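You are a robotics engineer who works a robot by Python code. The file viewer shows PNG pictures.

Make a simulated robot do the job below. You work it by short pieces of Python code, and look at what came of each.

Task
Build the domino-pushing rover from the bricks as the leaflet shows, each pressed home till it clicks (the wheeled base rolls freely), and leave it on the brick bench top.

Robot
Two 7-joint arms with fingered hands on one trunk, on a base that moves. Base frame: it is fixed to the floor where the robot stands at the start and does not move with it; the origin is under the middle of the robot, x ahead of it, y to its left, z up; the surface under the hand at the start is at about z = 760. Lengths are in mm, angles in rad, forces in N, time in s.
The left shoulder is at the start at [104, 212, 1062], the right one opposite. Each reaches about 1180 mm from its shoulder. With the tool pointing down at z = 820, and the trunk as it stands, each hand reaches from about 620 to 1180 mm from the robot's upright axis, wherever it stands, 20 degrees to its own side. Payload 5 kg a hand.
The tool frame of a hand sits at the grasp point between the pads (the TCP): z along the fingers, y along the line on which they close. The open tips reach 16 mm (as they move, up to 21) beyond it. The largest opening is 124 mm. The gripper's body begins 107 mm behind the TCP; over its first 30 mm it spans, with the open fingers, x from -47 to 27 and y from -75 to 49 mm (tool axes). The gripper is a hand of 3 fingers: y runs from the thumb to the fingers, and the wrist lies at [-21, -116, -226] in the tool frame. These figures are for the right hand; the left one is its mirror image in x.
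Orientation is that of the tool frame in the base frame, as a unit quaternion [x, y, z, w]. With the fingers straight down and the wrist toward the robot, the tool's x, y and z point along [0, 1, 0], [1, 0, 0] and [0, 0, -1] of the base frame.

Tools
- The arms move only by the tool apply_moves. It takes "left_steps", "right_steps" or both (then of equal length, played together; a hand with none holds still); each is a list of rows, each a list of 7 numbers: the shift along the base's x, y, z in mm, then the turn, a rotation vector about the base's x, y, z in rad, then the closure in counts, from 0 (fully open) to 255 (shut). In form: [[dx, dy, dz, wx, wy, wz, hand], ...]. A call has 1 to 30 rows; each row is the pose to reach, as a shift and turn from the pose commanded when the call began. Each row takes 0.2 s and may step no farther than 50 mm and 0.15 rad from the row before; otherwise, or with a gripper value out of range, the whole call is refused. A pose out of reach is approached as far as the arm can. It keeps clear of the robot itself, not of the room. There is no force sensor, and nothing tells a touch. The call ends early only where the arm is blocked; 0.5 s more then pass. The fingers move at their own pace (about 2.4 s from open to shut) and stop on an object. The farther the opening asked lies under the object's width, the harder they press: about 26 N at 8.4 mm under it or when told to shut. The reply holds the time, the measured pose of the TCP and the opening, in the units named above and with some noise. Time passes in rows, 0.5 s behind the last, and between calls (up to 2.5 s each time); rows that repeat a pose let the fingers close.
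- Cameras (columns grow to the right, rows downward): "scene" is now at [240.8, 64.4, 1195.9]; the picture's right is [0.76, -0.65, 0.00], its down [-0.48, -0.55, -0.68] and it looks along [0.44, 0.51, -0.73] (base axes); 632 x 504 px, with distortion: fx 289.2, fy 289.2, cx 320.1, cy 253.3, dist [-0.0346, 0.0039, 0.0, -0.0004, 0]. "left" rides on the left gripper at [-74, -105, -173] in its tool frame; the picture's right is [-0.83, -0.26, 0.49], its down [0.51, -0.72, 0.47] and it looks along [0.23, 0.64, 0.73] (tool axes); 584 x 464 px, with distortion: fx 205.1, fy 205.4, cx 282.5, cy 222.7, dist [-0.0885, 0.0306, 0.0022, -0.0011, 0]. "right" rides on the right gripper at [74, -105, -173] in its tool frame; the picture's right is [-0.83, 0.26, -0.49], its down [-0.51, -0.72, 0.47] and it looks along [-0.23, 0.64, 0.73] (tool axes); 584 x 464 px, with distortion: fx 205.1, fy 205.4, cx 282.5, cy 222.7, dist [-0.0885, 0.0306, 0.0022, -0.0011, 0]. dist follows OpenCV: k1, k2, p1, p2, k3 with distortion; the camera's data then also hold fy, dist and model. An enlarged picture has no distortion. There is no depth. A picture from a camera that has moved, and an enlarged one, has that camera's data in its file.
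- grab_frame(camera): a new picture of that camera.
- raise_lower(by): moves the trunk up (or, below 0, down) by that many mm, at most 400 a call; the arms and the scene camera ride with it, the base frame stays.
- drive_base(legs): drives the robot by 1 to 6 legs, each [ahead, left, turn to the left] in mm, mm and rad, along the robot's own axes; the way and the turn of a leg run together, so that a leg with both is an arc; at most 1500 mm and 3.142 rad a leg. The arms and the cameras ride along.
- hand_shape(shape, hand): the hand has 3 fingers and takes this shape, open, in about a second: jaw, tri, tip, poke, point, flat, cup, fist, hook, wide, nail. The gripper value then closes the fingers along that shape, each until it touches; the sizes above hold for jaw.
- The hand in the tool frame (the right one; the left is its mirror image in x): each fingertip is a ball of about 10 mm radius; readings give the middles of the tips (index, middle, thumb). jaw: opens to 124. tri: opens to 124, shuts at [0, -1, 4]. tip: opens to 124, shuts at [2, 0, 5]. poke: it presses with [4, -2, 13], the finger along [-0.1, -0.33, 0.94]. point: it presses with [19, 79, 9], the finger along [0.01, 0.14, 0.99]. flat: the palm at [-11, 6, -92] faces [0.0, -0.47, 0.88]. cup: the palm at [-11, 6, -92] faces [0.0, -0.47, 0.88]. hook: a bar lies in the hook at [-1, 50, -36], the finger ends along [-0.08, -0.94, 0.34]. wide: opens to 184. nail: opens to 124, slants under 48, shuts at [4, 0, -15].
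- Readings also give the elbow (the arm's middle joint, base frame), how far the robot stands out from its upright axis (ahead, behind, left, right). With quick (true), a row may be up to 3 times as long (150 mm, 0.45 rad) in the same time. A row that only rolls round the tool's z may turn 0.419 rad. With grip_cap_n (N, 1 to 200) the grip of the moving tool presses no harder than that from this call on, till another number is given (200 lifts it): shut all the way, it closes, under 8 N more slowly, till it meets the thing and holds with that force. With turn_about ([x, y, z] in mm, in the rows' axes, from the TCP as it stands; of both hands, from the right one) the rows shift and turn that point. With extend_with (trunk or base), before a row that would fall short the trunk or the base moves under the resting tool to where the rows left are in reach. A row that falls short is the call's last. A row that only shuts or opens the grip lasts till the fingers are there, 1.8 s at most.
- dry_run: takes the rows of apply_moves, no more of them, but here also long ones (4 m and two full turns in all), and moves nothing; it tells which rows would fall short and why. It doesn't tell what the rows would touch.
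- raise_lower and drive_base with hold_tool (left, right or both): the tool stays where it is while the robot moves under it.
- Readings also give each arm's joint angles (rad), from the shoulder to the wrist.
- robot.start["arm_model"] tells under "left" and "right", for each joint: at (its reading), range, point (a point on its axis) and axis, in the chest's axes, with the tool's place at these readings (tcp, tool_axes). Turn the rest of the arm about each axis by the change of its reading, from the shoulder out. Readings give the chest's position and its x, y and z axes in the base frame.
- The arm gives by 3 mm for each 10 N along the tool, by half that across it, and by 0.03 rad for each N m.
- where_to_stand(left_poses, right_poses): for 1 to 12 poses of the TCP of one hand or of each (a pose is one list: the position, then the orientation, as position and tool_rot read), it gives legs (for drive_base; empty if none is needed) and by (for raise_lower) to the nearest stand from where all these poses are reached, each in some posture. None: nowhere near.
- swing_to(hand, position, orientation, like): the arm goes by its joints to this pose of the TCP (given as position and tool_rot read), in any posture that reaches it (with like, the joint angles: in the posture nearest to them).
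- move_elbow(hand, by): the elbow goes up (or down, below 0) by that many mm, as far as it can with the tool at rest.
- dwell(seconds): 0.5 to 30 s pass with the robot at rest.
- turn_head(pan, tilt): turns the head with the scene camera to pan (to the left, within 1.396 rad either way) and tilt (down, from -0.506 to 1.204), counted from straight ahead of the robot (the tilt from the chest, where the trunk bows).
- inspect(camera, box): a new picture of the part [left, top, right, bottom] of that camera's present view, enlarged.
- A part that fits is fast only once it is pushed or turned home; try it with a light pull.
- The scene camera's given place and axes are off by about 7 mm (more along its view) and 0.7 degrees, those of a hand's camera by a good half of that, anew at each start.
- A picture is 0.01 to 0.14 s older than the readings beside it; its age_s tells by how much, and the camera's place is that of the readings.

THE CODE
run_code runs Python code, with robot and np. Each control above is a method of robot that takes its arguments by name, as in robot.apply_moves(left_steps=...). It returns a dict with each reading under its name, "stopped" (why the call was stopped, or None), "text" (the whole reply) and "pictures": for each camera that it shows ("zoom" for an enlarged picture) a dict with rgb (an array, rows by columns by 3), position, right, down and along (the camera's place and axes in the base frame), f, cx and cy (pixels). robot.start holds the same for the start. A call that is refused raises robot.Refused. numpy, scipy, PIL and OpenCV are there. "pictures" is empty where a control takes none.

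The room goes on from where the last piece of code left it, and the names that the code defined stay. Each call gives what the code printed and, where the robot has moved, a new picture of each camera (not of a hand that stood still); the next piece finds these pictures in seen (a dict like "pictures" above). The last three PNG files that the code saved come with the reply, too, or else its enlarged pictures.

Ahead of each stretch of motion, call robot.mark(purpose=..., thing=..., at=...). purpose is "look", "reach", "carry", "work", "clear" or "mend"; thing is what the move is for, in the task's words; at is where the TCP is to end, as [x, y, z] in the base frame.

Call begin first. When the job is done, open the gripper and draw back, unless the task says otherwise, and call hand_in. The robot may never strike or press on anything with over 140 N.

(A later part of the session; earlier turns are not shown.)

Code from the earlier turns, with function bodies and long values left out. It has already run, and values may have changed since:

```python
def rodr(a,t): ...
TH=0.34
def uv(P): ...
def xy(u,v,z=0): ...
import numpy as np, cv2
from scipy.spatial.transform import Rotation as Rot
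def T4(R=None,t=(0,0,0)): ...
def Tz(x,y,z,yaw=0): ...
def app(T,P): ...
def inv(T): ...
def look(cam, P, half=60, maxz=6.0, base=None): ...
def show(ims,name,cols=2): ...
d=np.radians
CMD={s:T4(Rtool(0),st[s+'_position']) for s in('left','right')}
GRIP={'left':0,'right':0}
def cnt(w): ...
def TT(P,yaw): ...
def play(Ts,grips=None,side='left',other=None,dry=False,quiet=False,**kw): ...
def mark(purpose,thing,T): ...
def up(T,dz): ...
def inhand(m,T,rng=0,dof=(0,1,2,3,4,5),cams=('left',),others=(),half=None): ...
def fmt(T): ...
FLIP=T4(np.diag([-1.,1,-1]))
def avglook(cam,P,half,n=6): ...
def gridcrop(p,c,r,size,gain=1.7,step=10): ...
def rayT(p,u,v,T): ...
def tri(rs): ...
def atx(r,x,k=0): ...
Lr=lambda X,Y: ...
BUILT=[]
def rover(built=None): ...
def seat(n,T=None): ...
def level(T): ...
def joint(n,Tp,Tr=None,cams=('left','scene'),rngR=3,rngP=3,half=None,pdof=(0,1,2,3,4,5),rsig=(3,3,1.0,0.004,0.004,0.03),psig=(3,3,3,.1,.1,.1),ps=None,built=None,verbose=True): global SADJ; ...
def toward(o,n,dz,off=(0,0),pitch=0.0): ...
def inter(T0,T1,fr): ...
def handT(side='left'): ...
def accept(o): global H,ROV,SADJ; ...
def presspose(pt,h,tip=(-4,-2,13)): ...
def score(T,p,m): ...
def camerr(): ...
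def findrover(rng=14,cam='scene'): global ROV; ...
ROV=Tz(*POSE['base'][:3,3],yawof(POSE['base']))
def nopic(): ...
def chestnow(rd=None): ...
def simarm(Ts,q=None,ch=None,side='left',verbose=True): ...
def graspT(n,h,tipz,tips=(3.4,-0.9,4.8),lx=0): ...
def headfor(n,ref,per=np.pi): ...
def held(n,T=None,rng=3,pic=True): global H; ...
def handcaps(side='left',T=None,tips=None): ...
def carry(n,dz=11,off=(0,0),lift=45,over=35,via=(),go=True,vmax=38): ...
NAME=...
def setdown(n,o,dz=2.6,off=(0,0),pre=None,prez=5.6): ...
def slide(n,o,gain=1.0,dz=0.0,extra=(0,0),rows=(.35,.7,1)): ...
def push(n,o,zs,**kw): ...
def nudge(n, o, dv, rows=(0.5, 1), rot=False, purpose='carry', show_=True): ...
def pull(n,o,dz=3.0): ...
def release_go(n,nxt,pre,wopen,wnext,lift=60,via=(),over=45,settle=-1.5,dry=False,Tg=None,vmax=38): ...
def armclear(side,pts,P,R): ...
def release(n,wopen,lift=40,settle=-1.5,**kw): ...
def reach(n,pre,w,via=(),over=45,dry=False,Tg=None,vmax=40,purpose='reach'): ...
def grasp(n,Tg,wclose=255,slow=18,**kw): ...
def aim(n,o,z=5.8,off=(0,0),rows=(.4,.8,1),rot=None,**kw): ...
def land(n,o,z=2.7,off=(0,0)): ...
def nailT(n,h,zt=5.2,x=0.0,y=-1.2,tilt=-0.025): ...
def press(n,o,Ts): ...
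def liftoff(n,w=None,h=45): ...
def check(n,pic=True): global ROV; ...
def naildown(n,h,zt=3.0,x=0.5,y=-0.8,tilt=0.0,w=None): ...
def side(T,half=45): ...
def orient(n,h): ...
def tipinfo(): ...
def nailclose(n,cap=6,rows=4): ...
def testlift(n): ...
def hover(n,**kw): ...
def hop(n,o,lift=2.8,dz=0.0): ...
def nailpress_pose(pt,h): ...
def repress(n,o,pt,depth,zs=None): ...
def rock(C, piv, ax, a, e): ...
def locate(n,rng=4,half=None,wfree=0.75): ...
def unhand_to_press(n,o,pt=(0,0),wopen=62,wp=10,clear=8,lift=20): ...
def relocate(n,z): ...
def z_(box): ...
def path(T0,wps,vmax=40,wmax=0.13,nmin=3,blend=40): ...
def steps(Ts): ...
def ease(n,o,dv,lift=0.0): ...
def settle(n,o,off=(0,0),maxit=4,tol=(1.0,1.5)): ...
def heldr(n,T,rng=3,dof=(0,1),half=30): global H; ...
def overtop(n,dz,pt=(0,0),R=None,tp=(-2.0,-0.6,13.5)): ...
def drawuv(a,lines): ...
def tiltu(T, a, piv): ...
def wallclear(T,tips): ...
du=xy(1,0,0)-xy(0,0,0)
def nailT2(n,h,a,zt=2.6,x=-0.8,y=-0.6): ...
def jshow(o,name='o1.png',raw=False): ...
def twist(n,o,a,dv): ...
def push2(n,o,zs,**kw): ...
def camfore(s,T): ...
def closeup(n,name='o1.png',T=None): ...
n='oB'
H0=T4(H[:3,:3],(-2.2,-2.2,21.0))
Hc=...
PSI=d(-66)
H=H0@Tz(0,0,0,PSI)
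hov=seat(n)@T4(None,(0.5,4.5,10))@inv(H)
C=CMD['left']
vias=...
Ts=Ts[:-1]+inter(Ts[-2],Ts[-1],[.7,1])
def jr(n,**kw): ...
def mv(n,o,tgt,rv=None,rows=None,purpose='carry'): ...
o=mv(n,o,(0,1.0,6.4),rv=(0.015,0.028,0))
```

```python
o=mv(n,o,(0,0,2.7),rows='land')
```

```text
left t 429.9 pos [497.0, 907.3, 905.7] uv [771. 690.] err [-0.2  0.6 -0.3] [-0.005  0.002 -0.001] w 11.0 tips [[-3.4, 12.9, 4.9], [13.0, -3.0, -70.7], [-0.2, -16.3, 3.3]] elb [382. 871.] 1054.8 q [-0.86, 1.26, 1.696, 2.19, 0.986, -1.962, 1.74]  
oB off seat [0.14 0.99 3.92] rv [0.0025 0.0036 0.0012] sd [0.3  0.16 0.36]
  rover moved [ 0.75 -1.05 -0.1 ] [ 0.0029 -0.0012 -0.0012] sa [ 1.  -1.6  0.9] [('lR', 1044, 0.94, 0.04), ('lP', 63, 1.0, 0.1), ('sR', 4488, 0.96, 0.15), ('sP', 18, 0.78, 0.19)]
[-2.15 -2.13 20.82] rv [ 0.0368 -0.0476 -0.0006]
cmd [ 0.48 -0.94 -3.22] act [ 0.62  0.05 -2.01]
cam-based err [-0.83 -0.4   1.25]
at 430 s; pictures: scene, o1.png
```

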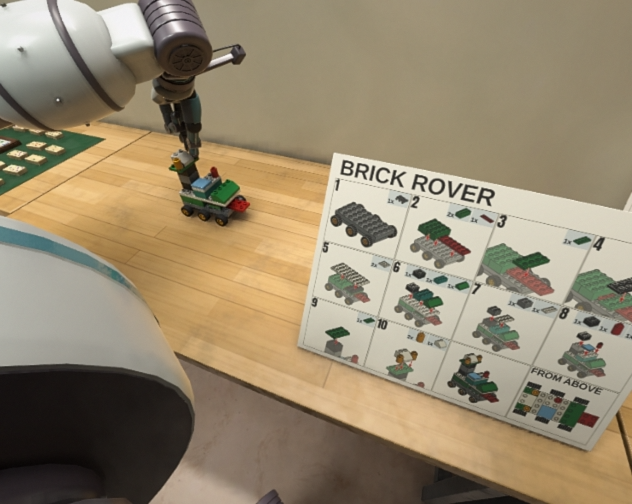

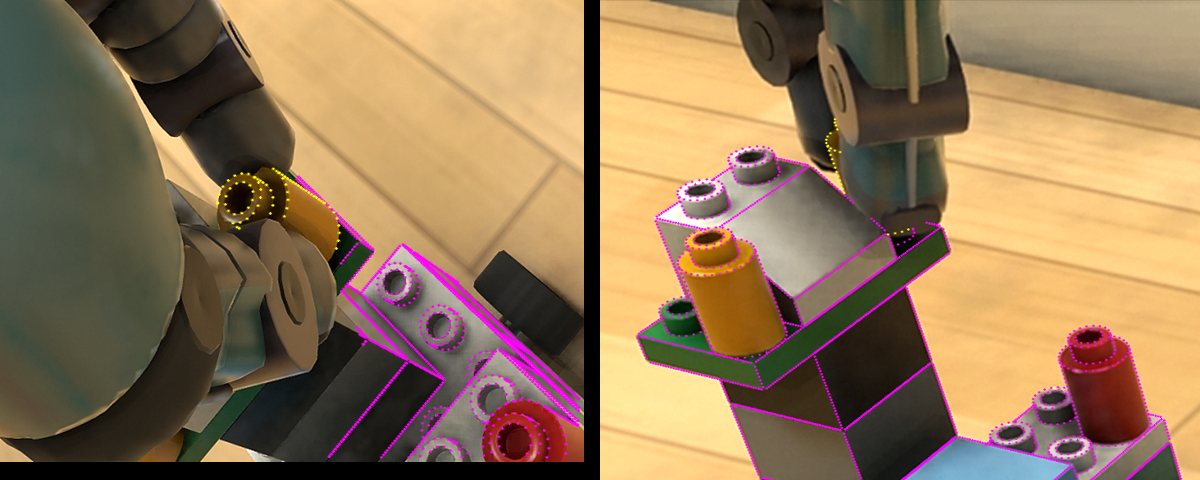

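```python
o=mv(n,o,(0.0,-0.1,o['E'][2,3]),rows=(.5,1),purpose='work')
```

```text
left t 430.6 pos [494.6, 908.4, 906.4] uv [769. 691.] err [-1.5  1.9  0.4] [-0.005  0.002 -0.001] w 11.0 tips [[-3.4, 12.9, 4.9], [13.0, -3.0, -70.7], [-0.2, -16.3, 3.3]] elb [383. 873.] 1056.8 q [-0.859, 1.255, 1.695, 2.194, 0.986, -1.96, 1.74]  
oB off seat [-0.4  -0.19  2.94] rv [ 0.0342 -0.0012  0.0012] sd [0.3  0.15 0.39]
  rover moved [-0.19 -1.08  0.19] [ 0.0025 -0.001   0.0001] sa [-0.  -2.1  1.1] [('lR', 1157, 0.95, 0.05), ('lP', 58, 1.0, 0.08), ('sR', 4473, 0.96, 0.15), ('sP', 14, 0.7, 0.19)]
[-2.73 -1.87 20.92] rv [ 0.0285 -0.0793 -0.0015]
cmd [-0.14 -1.09  0.  ] act [-0.54 -1.18 -0.98]
cam-based err [-2.66 -0.44  0.57]
at 431 s; pictures: scene, o1.png
```

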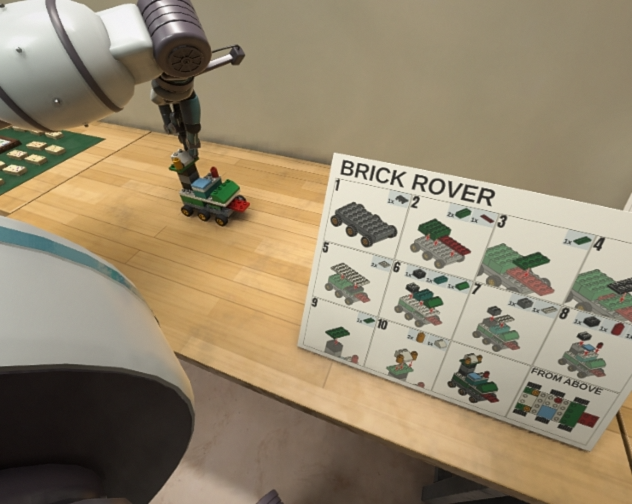

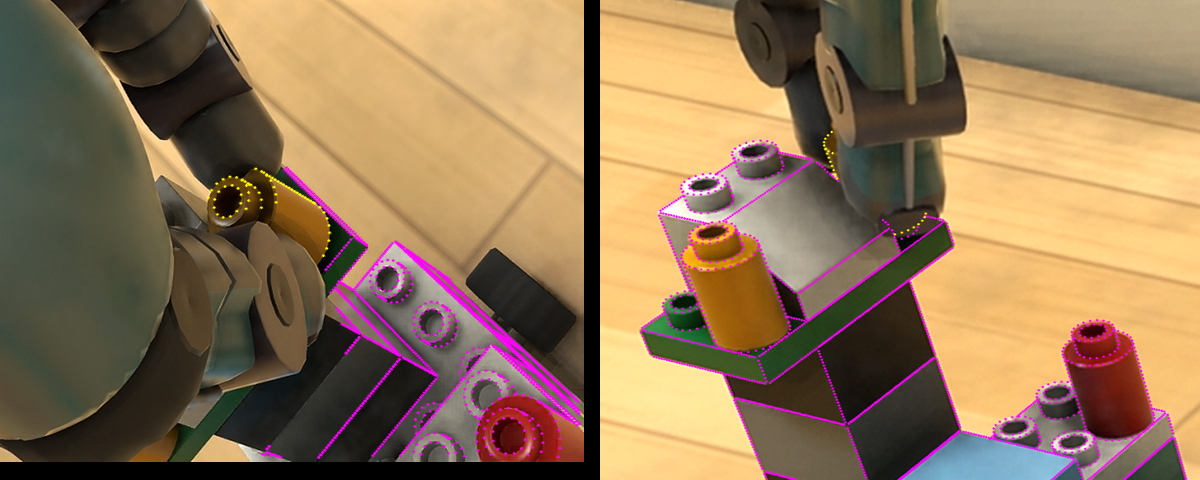

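```python
C=T4(None,ROV[:3,:3]@np.array([0,0.55,0]))@CMD['left'];mark('work',NAME[n],up(C,-5.8));play([up(C,z) for z in(-1.2,-2.8,-4.4,-5.7)])
def jr2(n):
    o=joint(n,handT()@H,rngR=3,rngP=0,half=55,psig=(.7,.7,.9,.06,.06,.04),rsig=(3,3,2,.03,.03,.03));accept(o);jshow(o);print(fmt(H@Tz(0,0,0,-PSI)@FLIP),'rover',fmt(o['Tr']));camerr();tipinfo();return o
o=jr2(n)
```

```text
left t 431.6 pos [496.0, 905.2, 901.7] uv [769. 688.] err [-0.6 -1.5  1.4] [-0.005  0.002  0.001] w 11.1 tips [[-3.4, 12.9, 4.9], [13.0, -3.0, -70.7], [-0.2, -16.3, 3.3]] elb [381. 872.] 1057.7 q [-0.859, 1.257, 1.684, 2.194, 0.981, -1.955, 1.747]  
oB off seat [-0.04  0.06 -0.56] rv [ 0.0183 -0.0135  0.0006] sd [0.49 0.19 0.35]
  rover moved [0.02 2.34 0.2 ] [ 0.0023 -0.0008 -0.0004] sa [ 1.6 -0.9  1.6] [('lR', 1091, 0.95, 0.05), ('lP', 52, 0.95, 0.07), ('sR', 4457, 0.97, 0.15), ('sP', 16, 0.94, 0.06)]
[-2.48 -1.89 21.14] rv [ 0.048  -0.0696 -0.0011] rover [487.75 859.76 793.15] rv [ 0.0015 -0.0022 -1.2499]
cam-based err [-0.3  -0.21  3.19]
index, thumb on part [[-11.9, 7.6, 16.8], [13.5, -7.2, 17.2]]
at 432 s; pictures: scene, left, o1.png
```

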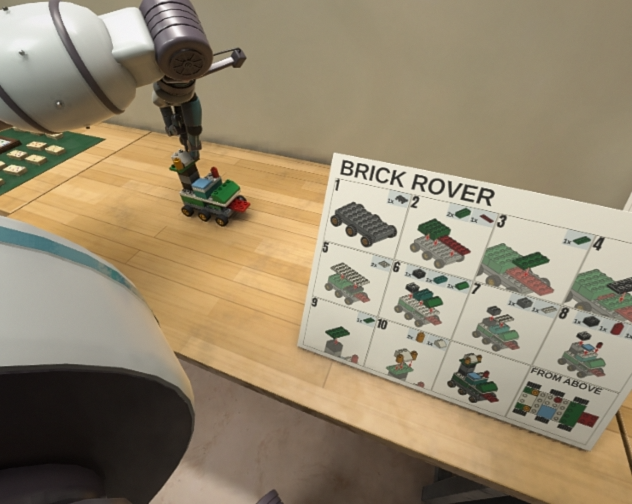

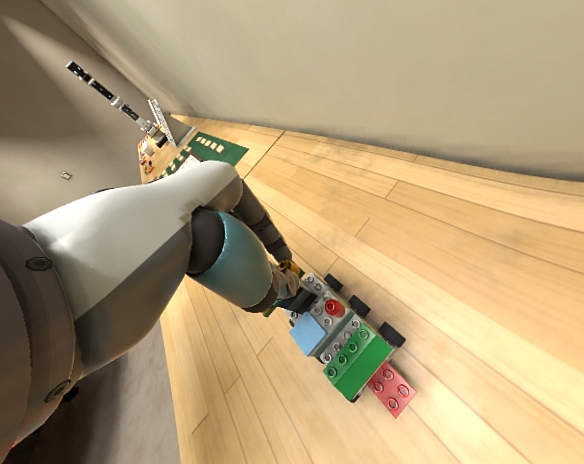

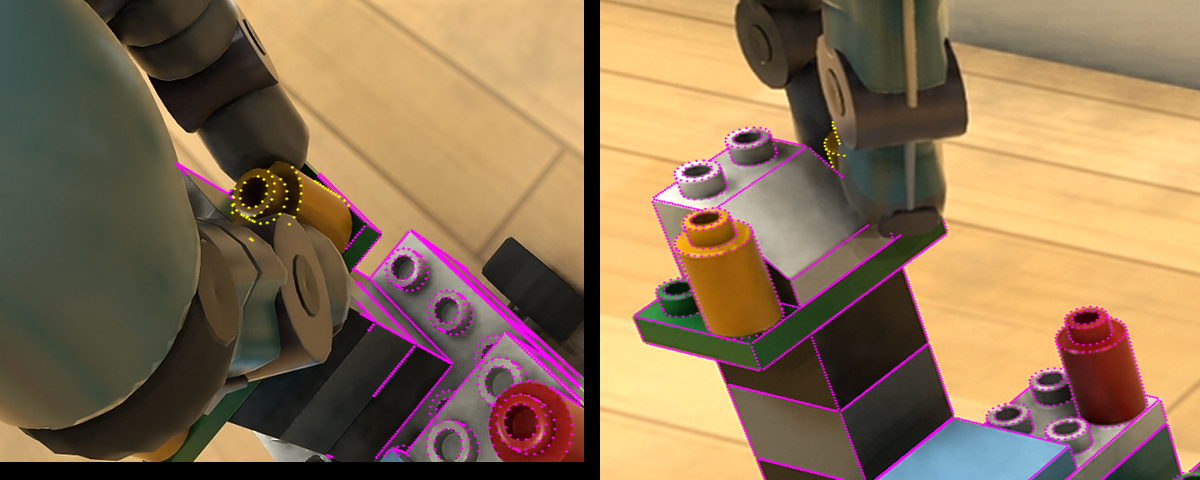

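```python
C=CMD['left'];mark('work',NAME[n],up(C,-1.3));play([up(C,-0.8),up(C,-1.3)]);o=jr2(n)
C=CMD['left'];A=up(C,2.6);mark('clear',NAME[n],up(A,42))
play([up(C,1.5),A,A,up(A,5),up(A,18),up(A,33),up(A,42)],[255,255]+[cnt(23)]*5)
o=check(n)
for m_ in('gp2','ws','kB','grey','oA','rr'):
    oo=joint(m_,seat(m_),rngR=0,rngP=0,built=[b for b in BUILT if b!=m_]+[n],verbose=False,ps=o['ps']);print(m_,fmt(oo['E']),oo['q'])
```

```text
left t 432.3 pos [495.8, 906.2, 902.7] uv [770. 689.] err [-0.8 -0.5  3.7] [-0.005  0.002  0.001] w 11.1 tips [[-3.4, 12.9, 4.9], [13.0, -3.0, -70.7], [-0.2, -16.3, 3.3]] elb [382. 873.] 1058.8 q [-0.859, 1.255, 1.684, 2.194, 0.979, -1.953, 1.747]  
oB off seat [-0.25  0.06 -0.82] rv [ 0.0077 -0.0055  0.0025] sd [0.5  0.19 0.35]
  rover moved [-0.53 -2.67 -0.29] [ 0.0009 -0.0013  0.0003] sa [-0.5 -1.5  1. ] [('lR', 1056, 0.95, 0.05), ('lP', 46, 1.0, 0.07), ('sR', 4461, 0.96, 0.14), ('sP', 19, 0.76, 0.11)]
[-2.33 -1.86 20.85] rv [ 0.0453 -0.0553 -0.0009] rover [485.05 859.42 792.86] rv [-0.     -0.0017 -1.2496]
cam-based err [-2.85 -0.3   3.59]
index, thumb on part [[-12.0, 7.5, 16.5], [13.4, -7.3, 17.0]]
left t 434.9 pos [495.9, 906.1, 944.0] uv [770. 689.] err [-0.7 -0.6  0.4] [-0.005  0.002  0.001] w 22.8 tips [[-2.4, 21.1, 5.3], [13.0, -4.2, -56.6], [-0.1, -22.3, 3.0]] elb [384. 871.] 1065.5 q [-0.881, 1.274, 1.796, 2.176, 1.021, -2.016, 1.705]  
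rover moved [ 0.7 -0.2  0. ] 0.0006 [(0.15, 0.97)]
oB off seat [-0.   -0.12 -0.17] rv [-0.0007  0.0011  0.0001] sd [0.29 0.15 0.21]
  rover moved [0.01 0.   0.03] [ 0.0016 -0.0006 -0.0001] sa [ 0.3 -0.5  1.2] [('lR', 1739, 0.94, 0.08), ('lP', 78, 0.95, 0.11), ('sR', 4515, 0.97, 0.15), ('sP', 79, 0.92, 0.15)]
gp2 [ 0.04 -0.05 -0.07] rv [-0.0032 -0.0042  0.0026] [('lR', 1664, 0.94, 0.08), ('lP', 177, 0.99, 0.09), ('sR', 4285, 0.97, 0.15), ('sP', 282, 0.98, 0.09)]
ws [ 0.12  0.08 -0.03] rv [ 0.0034 -0.0132 -0.0022] [('lR', 1767, 0.94, 0.08), ('lP', 78, 1.0, 0.07), ('sR', 4310, 0.97, 0.15), ('sP', 287, 0.93, 0.16)]
kB [-0.05  0.    0.08] rv [-0.0014  0.0033  0.003 ] [('lR', 1748, 0.94, 0.08), ('lP', 88, 0.99, 0.03), ('sR', 4434, 0.97, 0.16), ('sP', 161, 0.99, 0.06)]
grey [-0.01 -0.06 -0.02] rv [-0.0028 -0.0013  0.0035] [('lR', 1689, 0.94, 0.09), ('lP', 150, 0.99, 0.04), ('sR', 4372, 0.96, 0.15), ('sP', 213, 1.0, 0.1)]
oA [-0.38  0.26  0.17] rv [ 0.0169  0.0152 -0.0001] [('lR', 1836, 0.94, 0.08), ('sR', 4486, 0.97, 0.15), ('sP', 109, 0.98, 0.18)]
rr [ 0.02 -0.11 -0.32] rv [-0.001  -0.0077 -0.0003] [('lR', 1726, 0.94, 0.08), ('lP', 102, 1.0, 0.07), ('sR', 4491, 0.97, 0.15), ('sP', 94, 0.97, 0.19)]
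at 435 s; pictures: scene, left, o1.png
```

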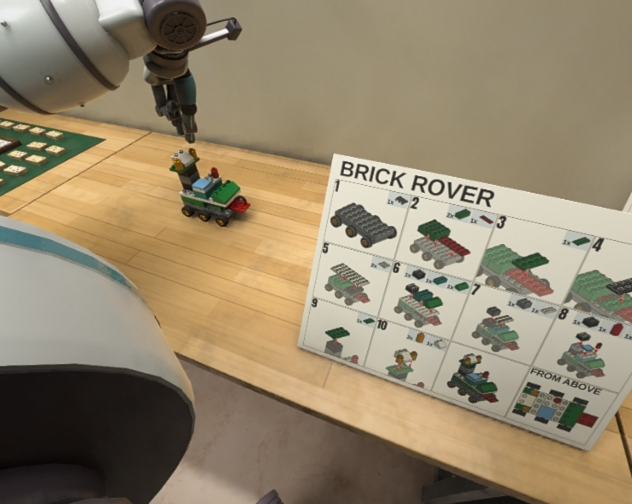

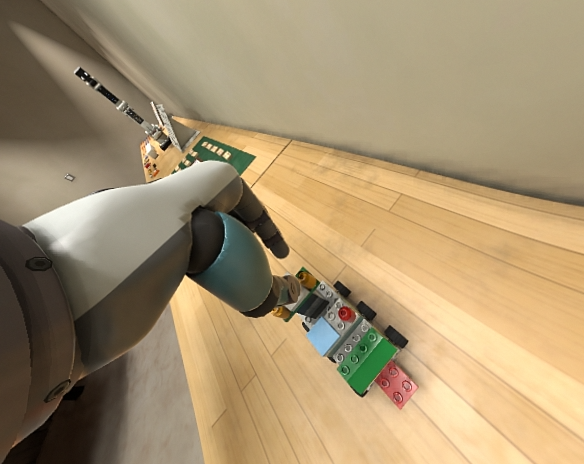

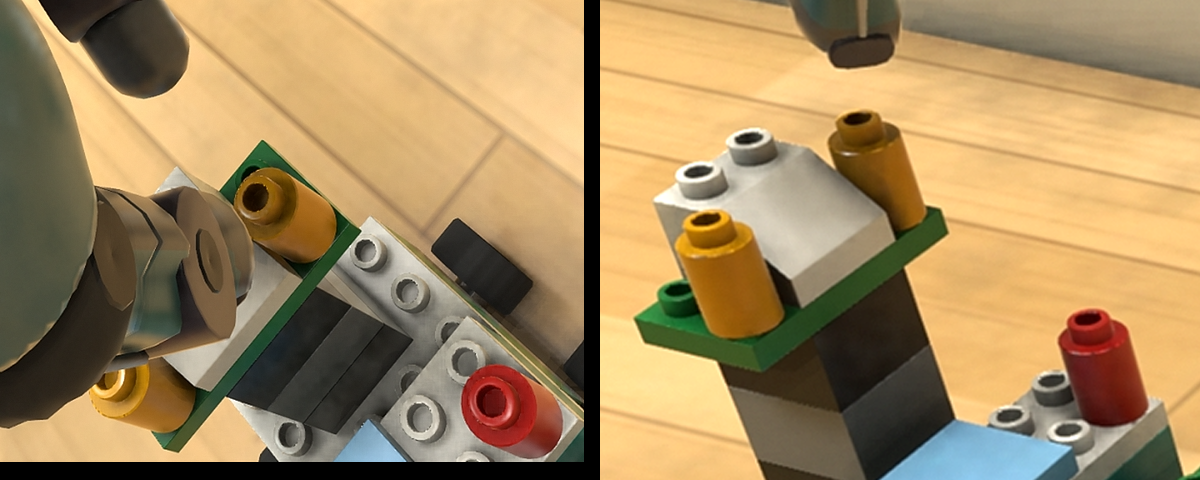

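```python
BUILT.append(n)
Tf=TT(xy(680,800,1010),d(-15)+TH)
Ts=path(CMD['left'],[T4(None,xy(-8,25,0)-xy(0,0,0))@up(CMD['left']@T4(rodr([0,0,1],0.35)),30),Tf],vmax=36,wmax=0.125,blend=40);steps(Ts);S=simarm(Ts)
for s,T_ in list(zip(S,Ts))[::2]:print(np.round(uv(T_[:3,3])),round(T_[2,3]),round(np.degrees(np.arctan2(T_[1,1],T_[0,1])-TH)),np.round(s[0],2),np.round(uv(s[1][3])),round(s[1][3][2]))
r=play(Ts,dry=True)
if 'every row' in r['text']:
    mark('clear','the rover',Tf);play(Ts,[GRIP['left']]*2+[0]*(len(Ts)-2),grip_cap_n=200)
```

```text
max step 13.8 0.116 rows 14
sim: end elbow [200. 880.] 1000 lowest elbow over bench 1066 leaflet clear 258 err 0.0 q [-0.66  0.87  1.91  1.97  1.67 -1.49 -0.07]
[770. 691.] 946 63 [-0.91  1.26  1.83  2.18  1.02 -1.99  1.67] [381. 872.] 1068
[765. 706.] 964 51 [-0.89  1.18  1.86  2.19  1.04 -1.86  1.43] [346. 880.] 1066
[753. 724.] 978 38 [-0.85  1.09  1.88  2.19  1.1  -1.71  1.15] [301. 886.] 1058
[735. 743.] 986 25 [-0.8   0.99  1.88  2.17  1.2  -1.56  0.86] [254. 887.] 1044
[716. 762.] 994 11 [-0.75  0.92  1.89  2.13  1.35 -1.47  0.55] [222. 885.] 1028
[698. 781.] 1002 -2 [-0.7   0.88  1.9   2.06  1.51 -1.45  0.23] [204. 882.] 1012
[682. 798.] 1009 -13 [-0.66  0.87  1.91  1.98  1.66 -1.48 -0.04] [200. 880.] 1001
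14 rows: every row is in reach
left fingertips at the last pose, as now bent (base frame): [[395.0, 981.0, 1004.0], [369.0, 993.0, 1066.0], [352.0, 979.0, 1006.0]]
left t 438.0 pos [373.2, 981.4, 1010.2] uv [679. 801.] err [-1.1  0.4  0.2] [ 0.004 -0.001 -0.   ] w 117.0 tips [[-0.4, 71.1, 2.9], [13.0, -4.2, -56.6], [0.2, -72.0, 1.9]] elb [202. 881.] 994.9 q [-0.642, 0.871, 1.909, 1.969, 1.665, -1.497, -0.073]
at 438 s; pictures: scene, left
```

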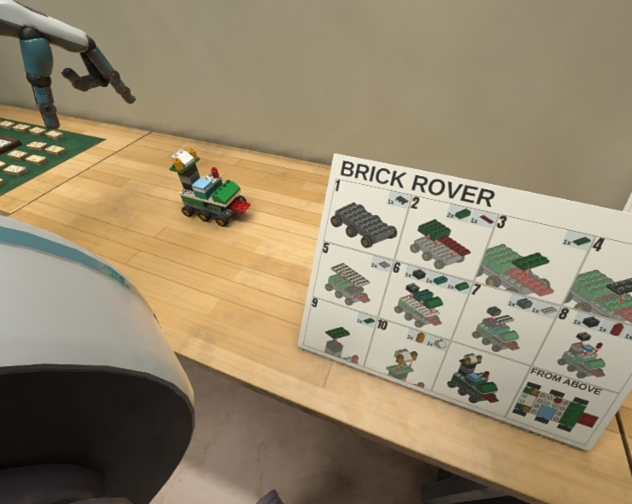

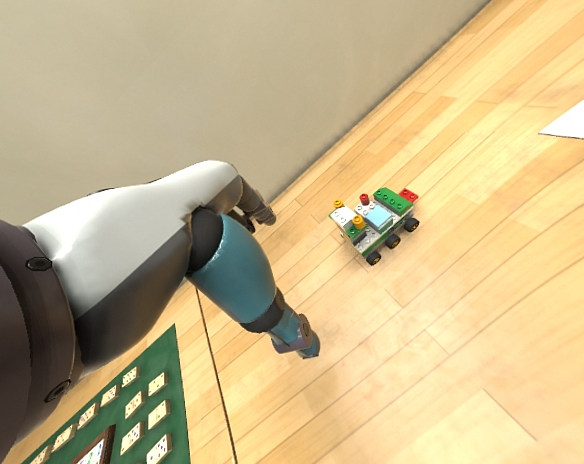

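```python
findrover(8);c0=ROV[:3,3]+[0,0,40]
ps=[look('left',c0,100),look('scene',c0,95)]
o=joint(None,None,rngR=5,ps=ps);accept(o)
for m_ in BUILT:
    try:
        oo=joint(m_,seat(m_),rngR=0,rngP=0,built=[b for b in BUILT if b!=m_],verbose=False,ps=ps,psig=(.15,.15,3,.05,.05,.02));print(m_,fmt(oo['E']),[(q[0],q[1],q[2]) for q in oo['q'] if q[0][1]=='P'])
    except Exception as e:print(m_,'ERR',e)
show([ps[1]['rgb'],ps[0]['rgb'],z_([425,340,520,416]),z_([505,365,612,450])],'o1.png',2);print(uv(ROV[:3,3]),ROV[2,3])
```

```text
rover moved [ 0.  -0.2  0. ] 0.0005 [(0.15, 0.97)]
  rover moved [-1.22  1.27  0.36] [ 0.0014 -0.0007 -0.0008] sa [1.  0.9 1.7] [('lR', 4745, 0.95, 0.12), ('sR', 4613, 0.97, 0.15)]
red [-0.02 -0.   -0.15] rv [ 0.008   0.0035 -0.0012] [('lP', 200, 0.9), ('sP', 423, 0.95)]
gbA [ 0.01 -0.    0.55] rv [0.0102 0.0039 0.0017] [('lP', 118, 0.98), ('sP', 131, 0.98)]
gbB [-0.08  0.02  0.53] rv [ 0.0097 -0.0004 -0.0001] [('lP', 291, 0.99), ('sP', 118, 0.99)]
gp1 [ 0.01 -0.02 -0.19] rv [-0.0081  0.009   0.0031] [('lP', 70, 0.99), ('sP', 83, 0.93)]
kp [0.01 0.04 0.8 ] rv [0.0224 0.0021 0.0028] [('lP', 87, 0.98), ('sP', 90, 0.97)]
w4A [-0.02 -0.02  0.31] rv [ 0.0146 -0.0006  0.0044] [('lP', 451, 0.96), ('sP', 260, 0.96)]
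w4B [ 0.01  0.05 -0.11] rv [-0.0001 -0.0032  0.0017] [('lP', 212, 0.97), ('sP', 305, 0.99)]
kA [ 0.05  0.07 -0.03] rv [0.0007 0.0013 0.0002] [('lP', 160, 0.99), ('sP', 109, 0.99)]
teal [-0.02  0.06 -0.03] rv [ 0.0012  0.0036 -0.    ] [('lP', 187, 0.98), ('sP', 210, 1.0)]
gs [0.17 0.05 0.11] rv [ 0.0018 -0.0135  0.0021] [('lP', 564, 0.99), ('sP', 565, 0.96)]
grey [ 0.02  0.02 -0.12] rv [-0.006  -0.0029  0.0019] [('lP', 140, 0.99), ('sP', 158, 0.99)]
wp [ 0.07 -0.01 -0.04] rv [-0.0047  0.0009  0.0021] [('lP', 363, 0.95), ('sP', 368, 0.99)]
tile [0.02 0.02 0.01] rv [0.0102 0.0049 0.0016] [('lP', 207, 0.99), ('sP', 209, 1.0)]
rr [ 0.05  0.04 -0.25] rv [ 0.0081 -0.0034  0.    ] [('lP', 101, 1.0), ('sP', 95, 0.98)]
kB [-0.07  0.05  0.13] rv [ 0.0023 -0.0013  0.0017] [('lP', 93, 0.77), ('sP', 136, 0.99)]
gp2 [-0.    0.04 -0.05] rv [ 0.0009 -0.0044  0.0006] [('lP', 290, 0.89), ('sP', 277, 0.96)]
ws [0.16 0.17 0.08] rv [ 0.0094 -0.0118 -0.0001] [('lP', 251, 0.81), ('sP', 289, 0.94)]
oA [ 0.06  0.1  -0.05] rv [ 0.0005 -0.0139 -0.0001] [('lP', 103, 0.96), ('sP', 105, 0.98)]
oB [ 0.03  0.07 -0.23] rv [ 0.008  -0.0006  0.0001] [('lP', 92, 0.96), ('sP', 84, 0.98)]
[746.32277986 649.86882042] 793.2887013218937
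at 444 s; pictures: o1.png
```

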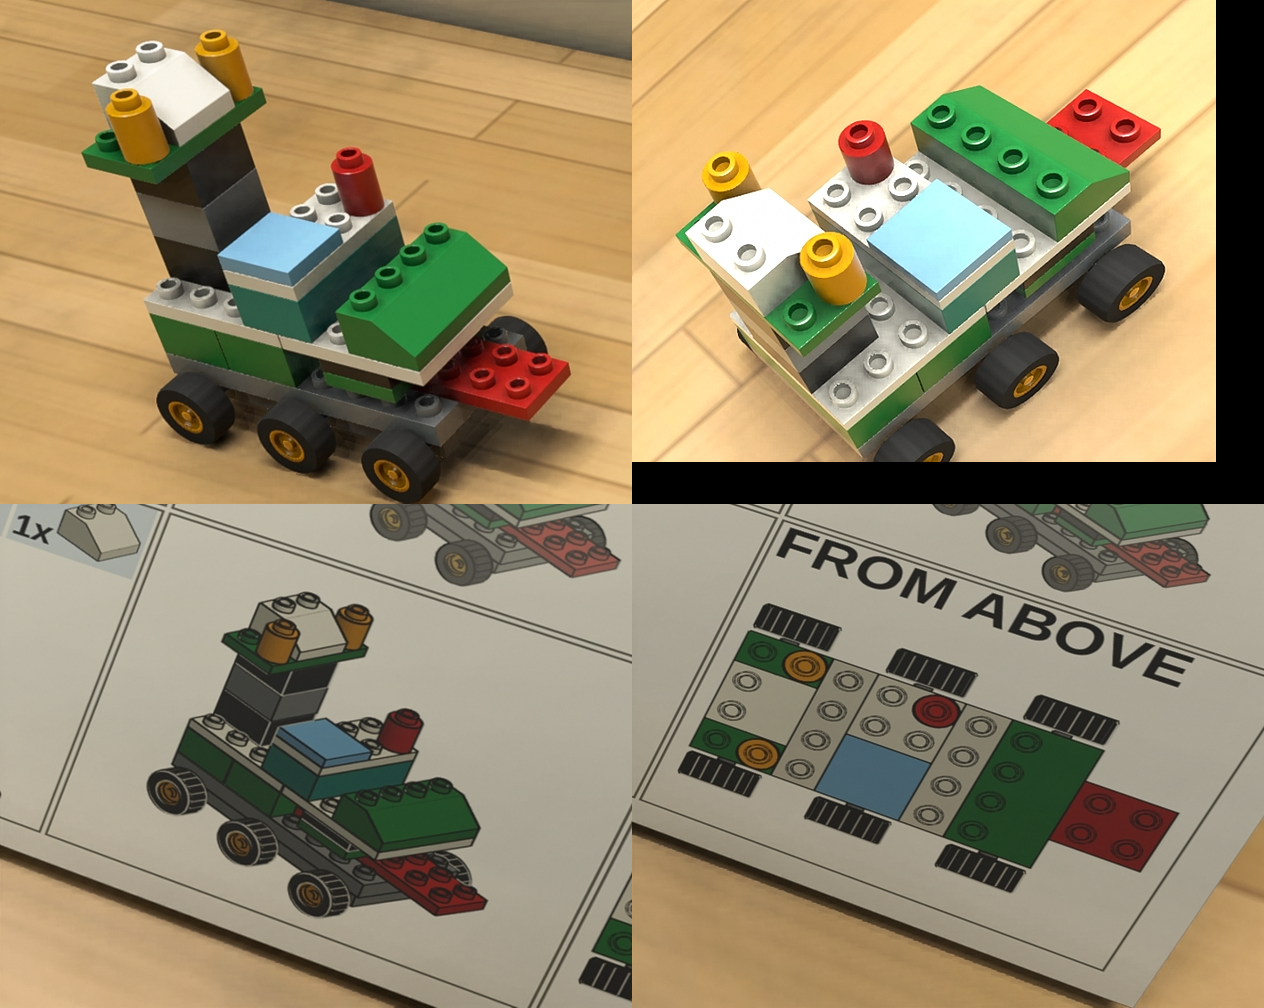

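Request:
hand_in()

```text
Handed in.
```

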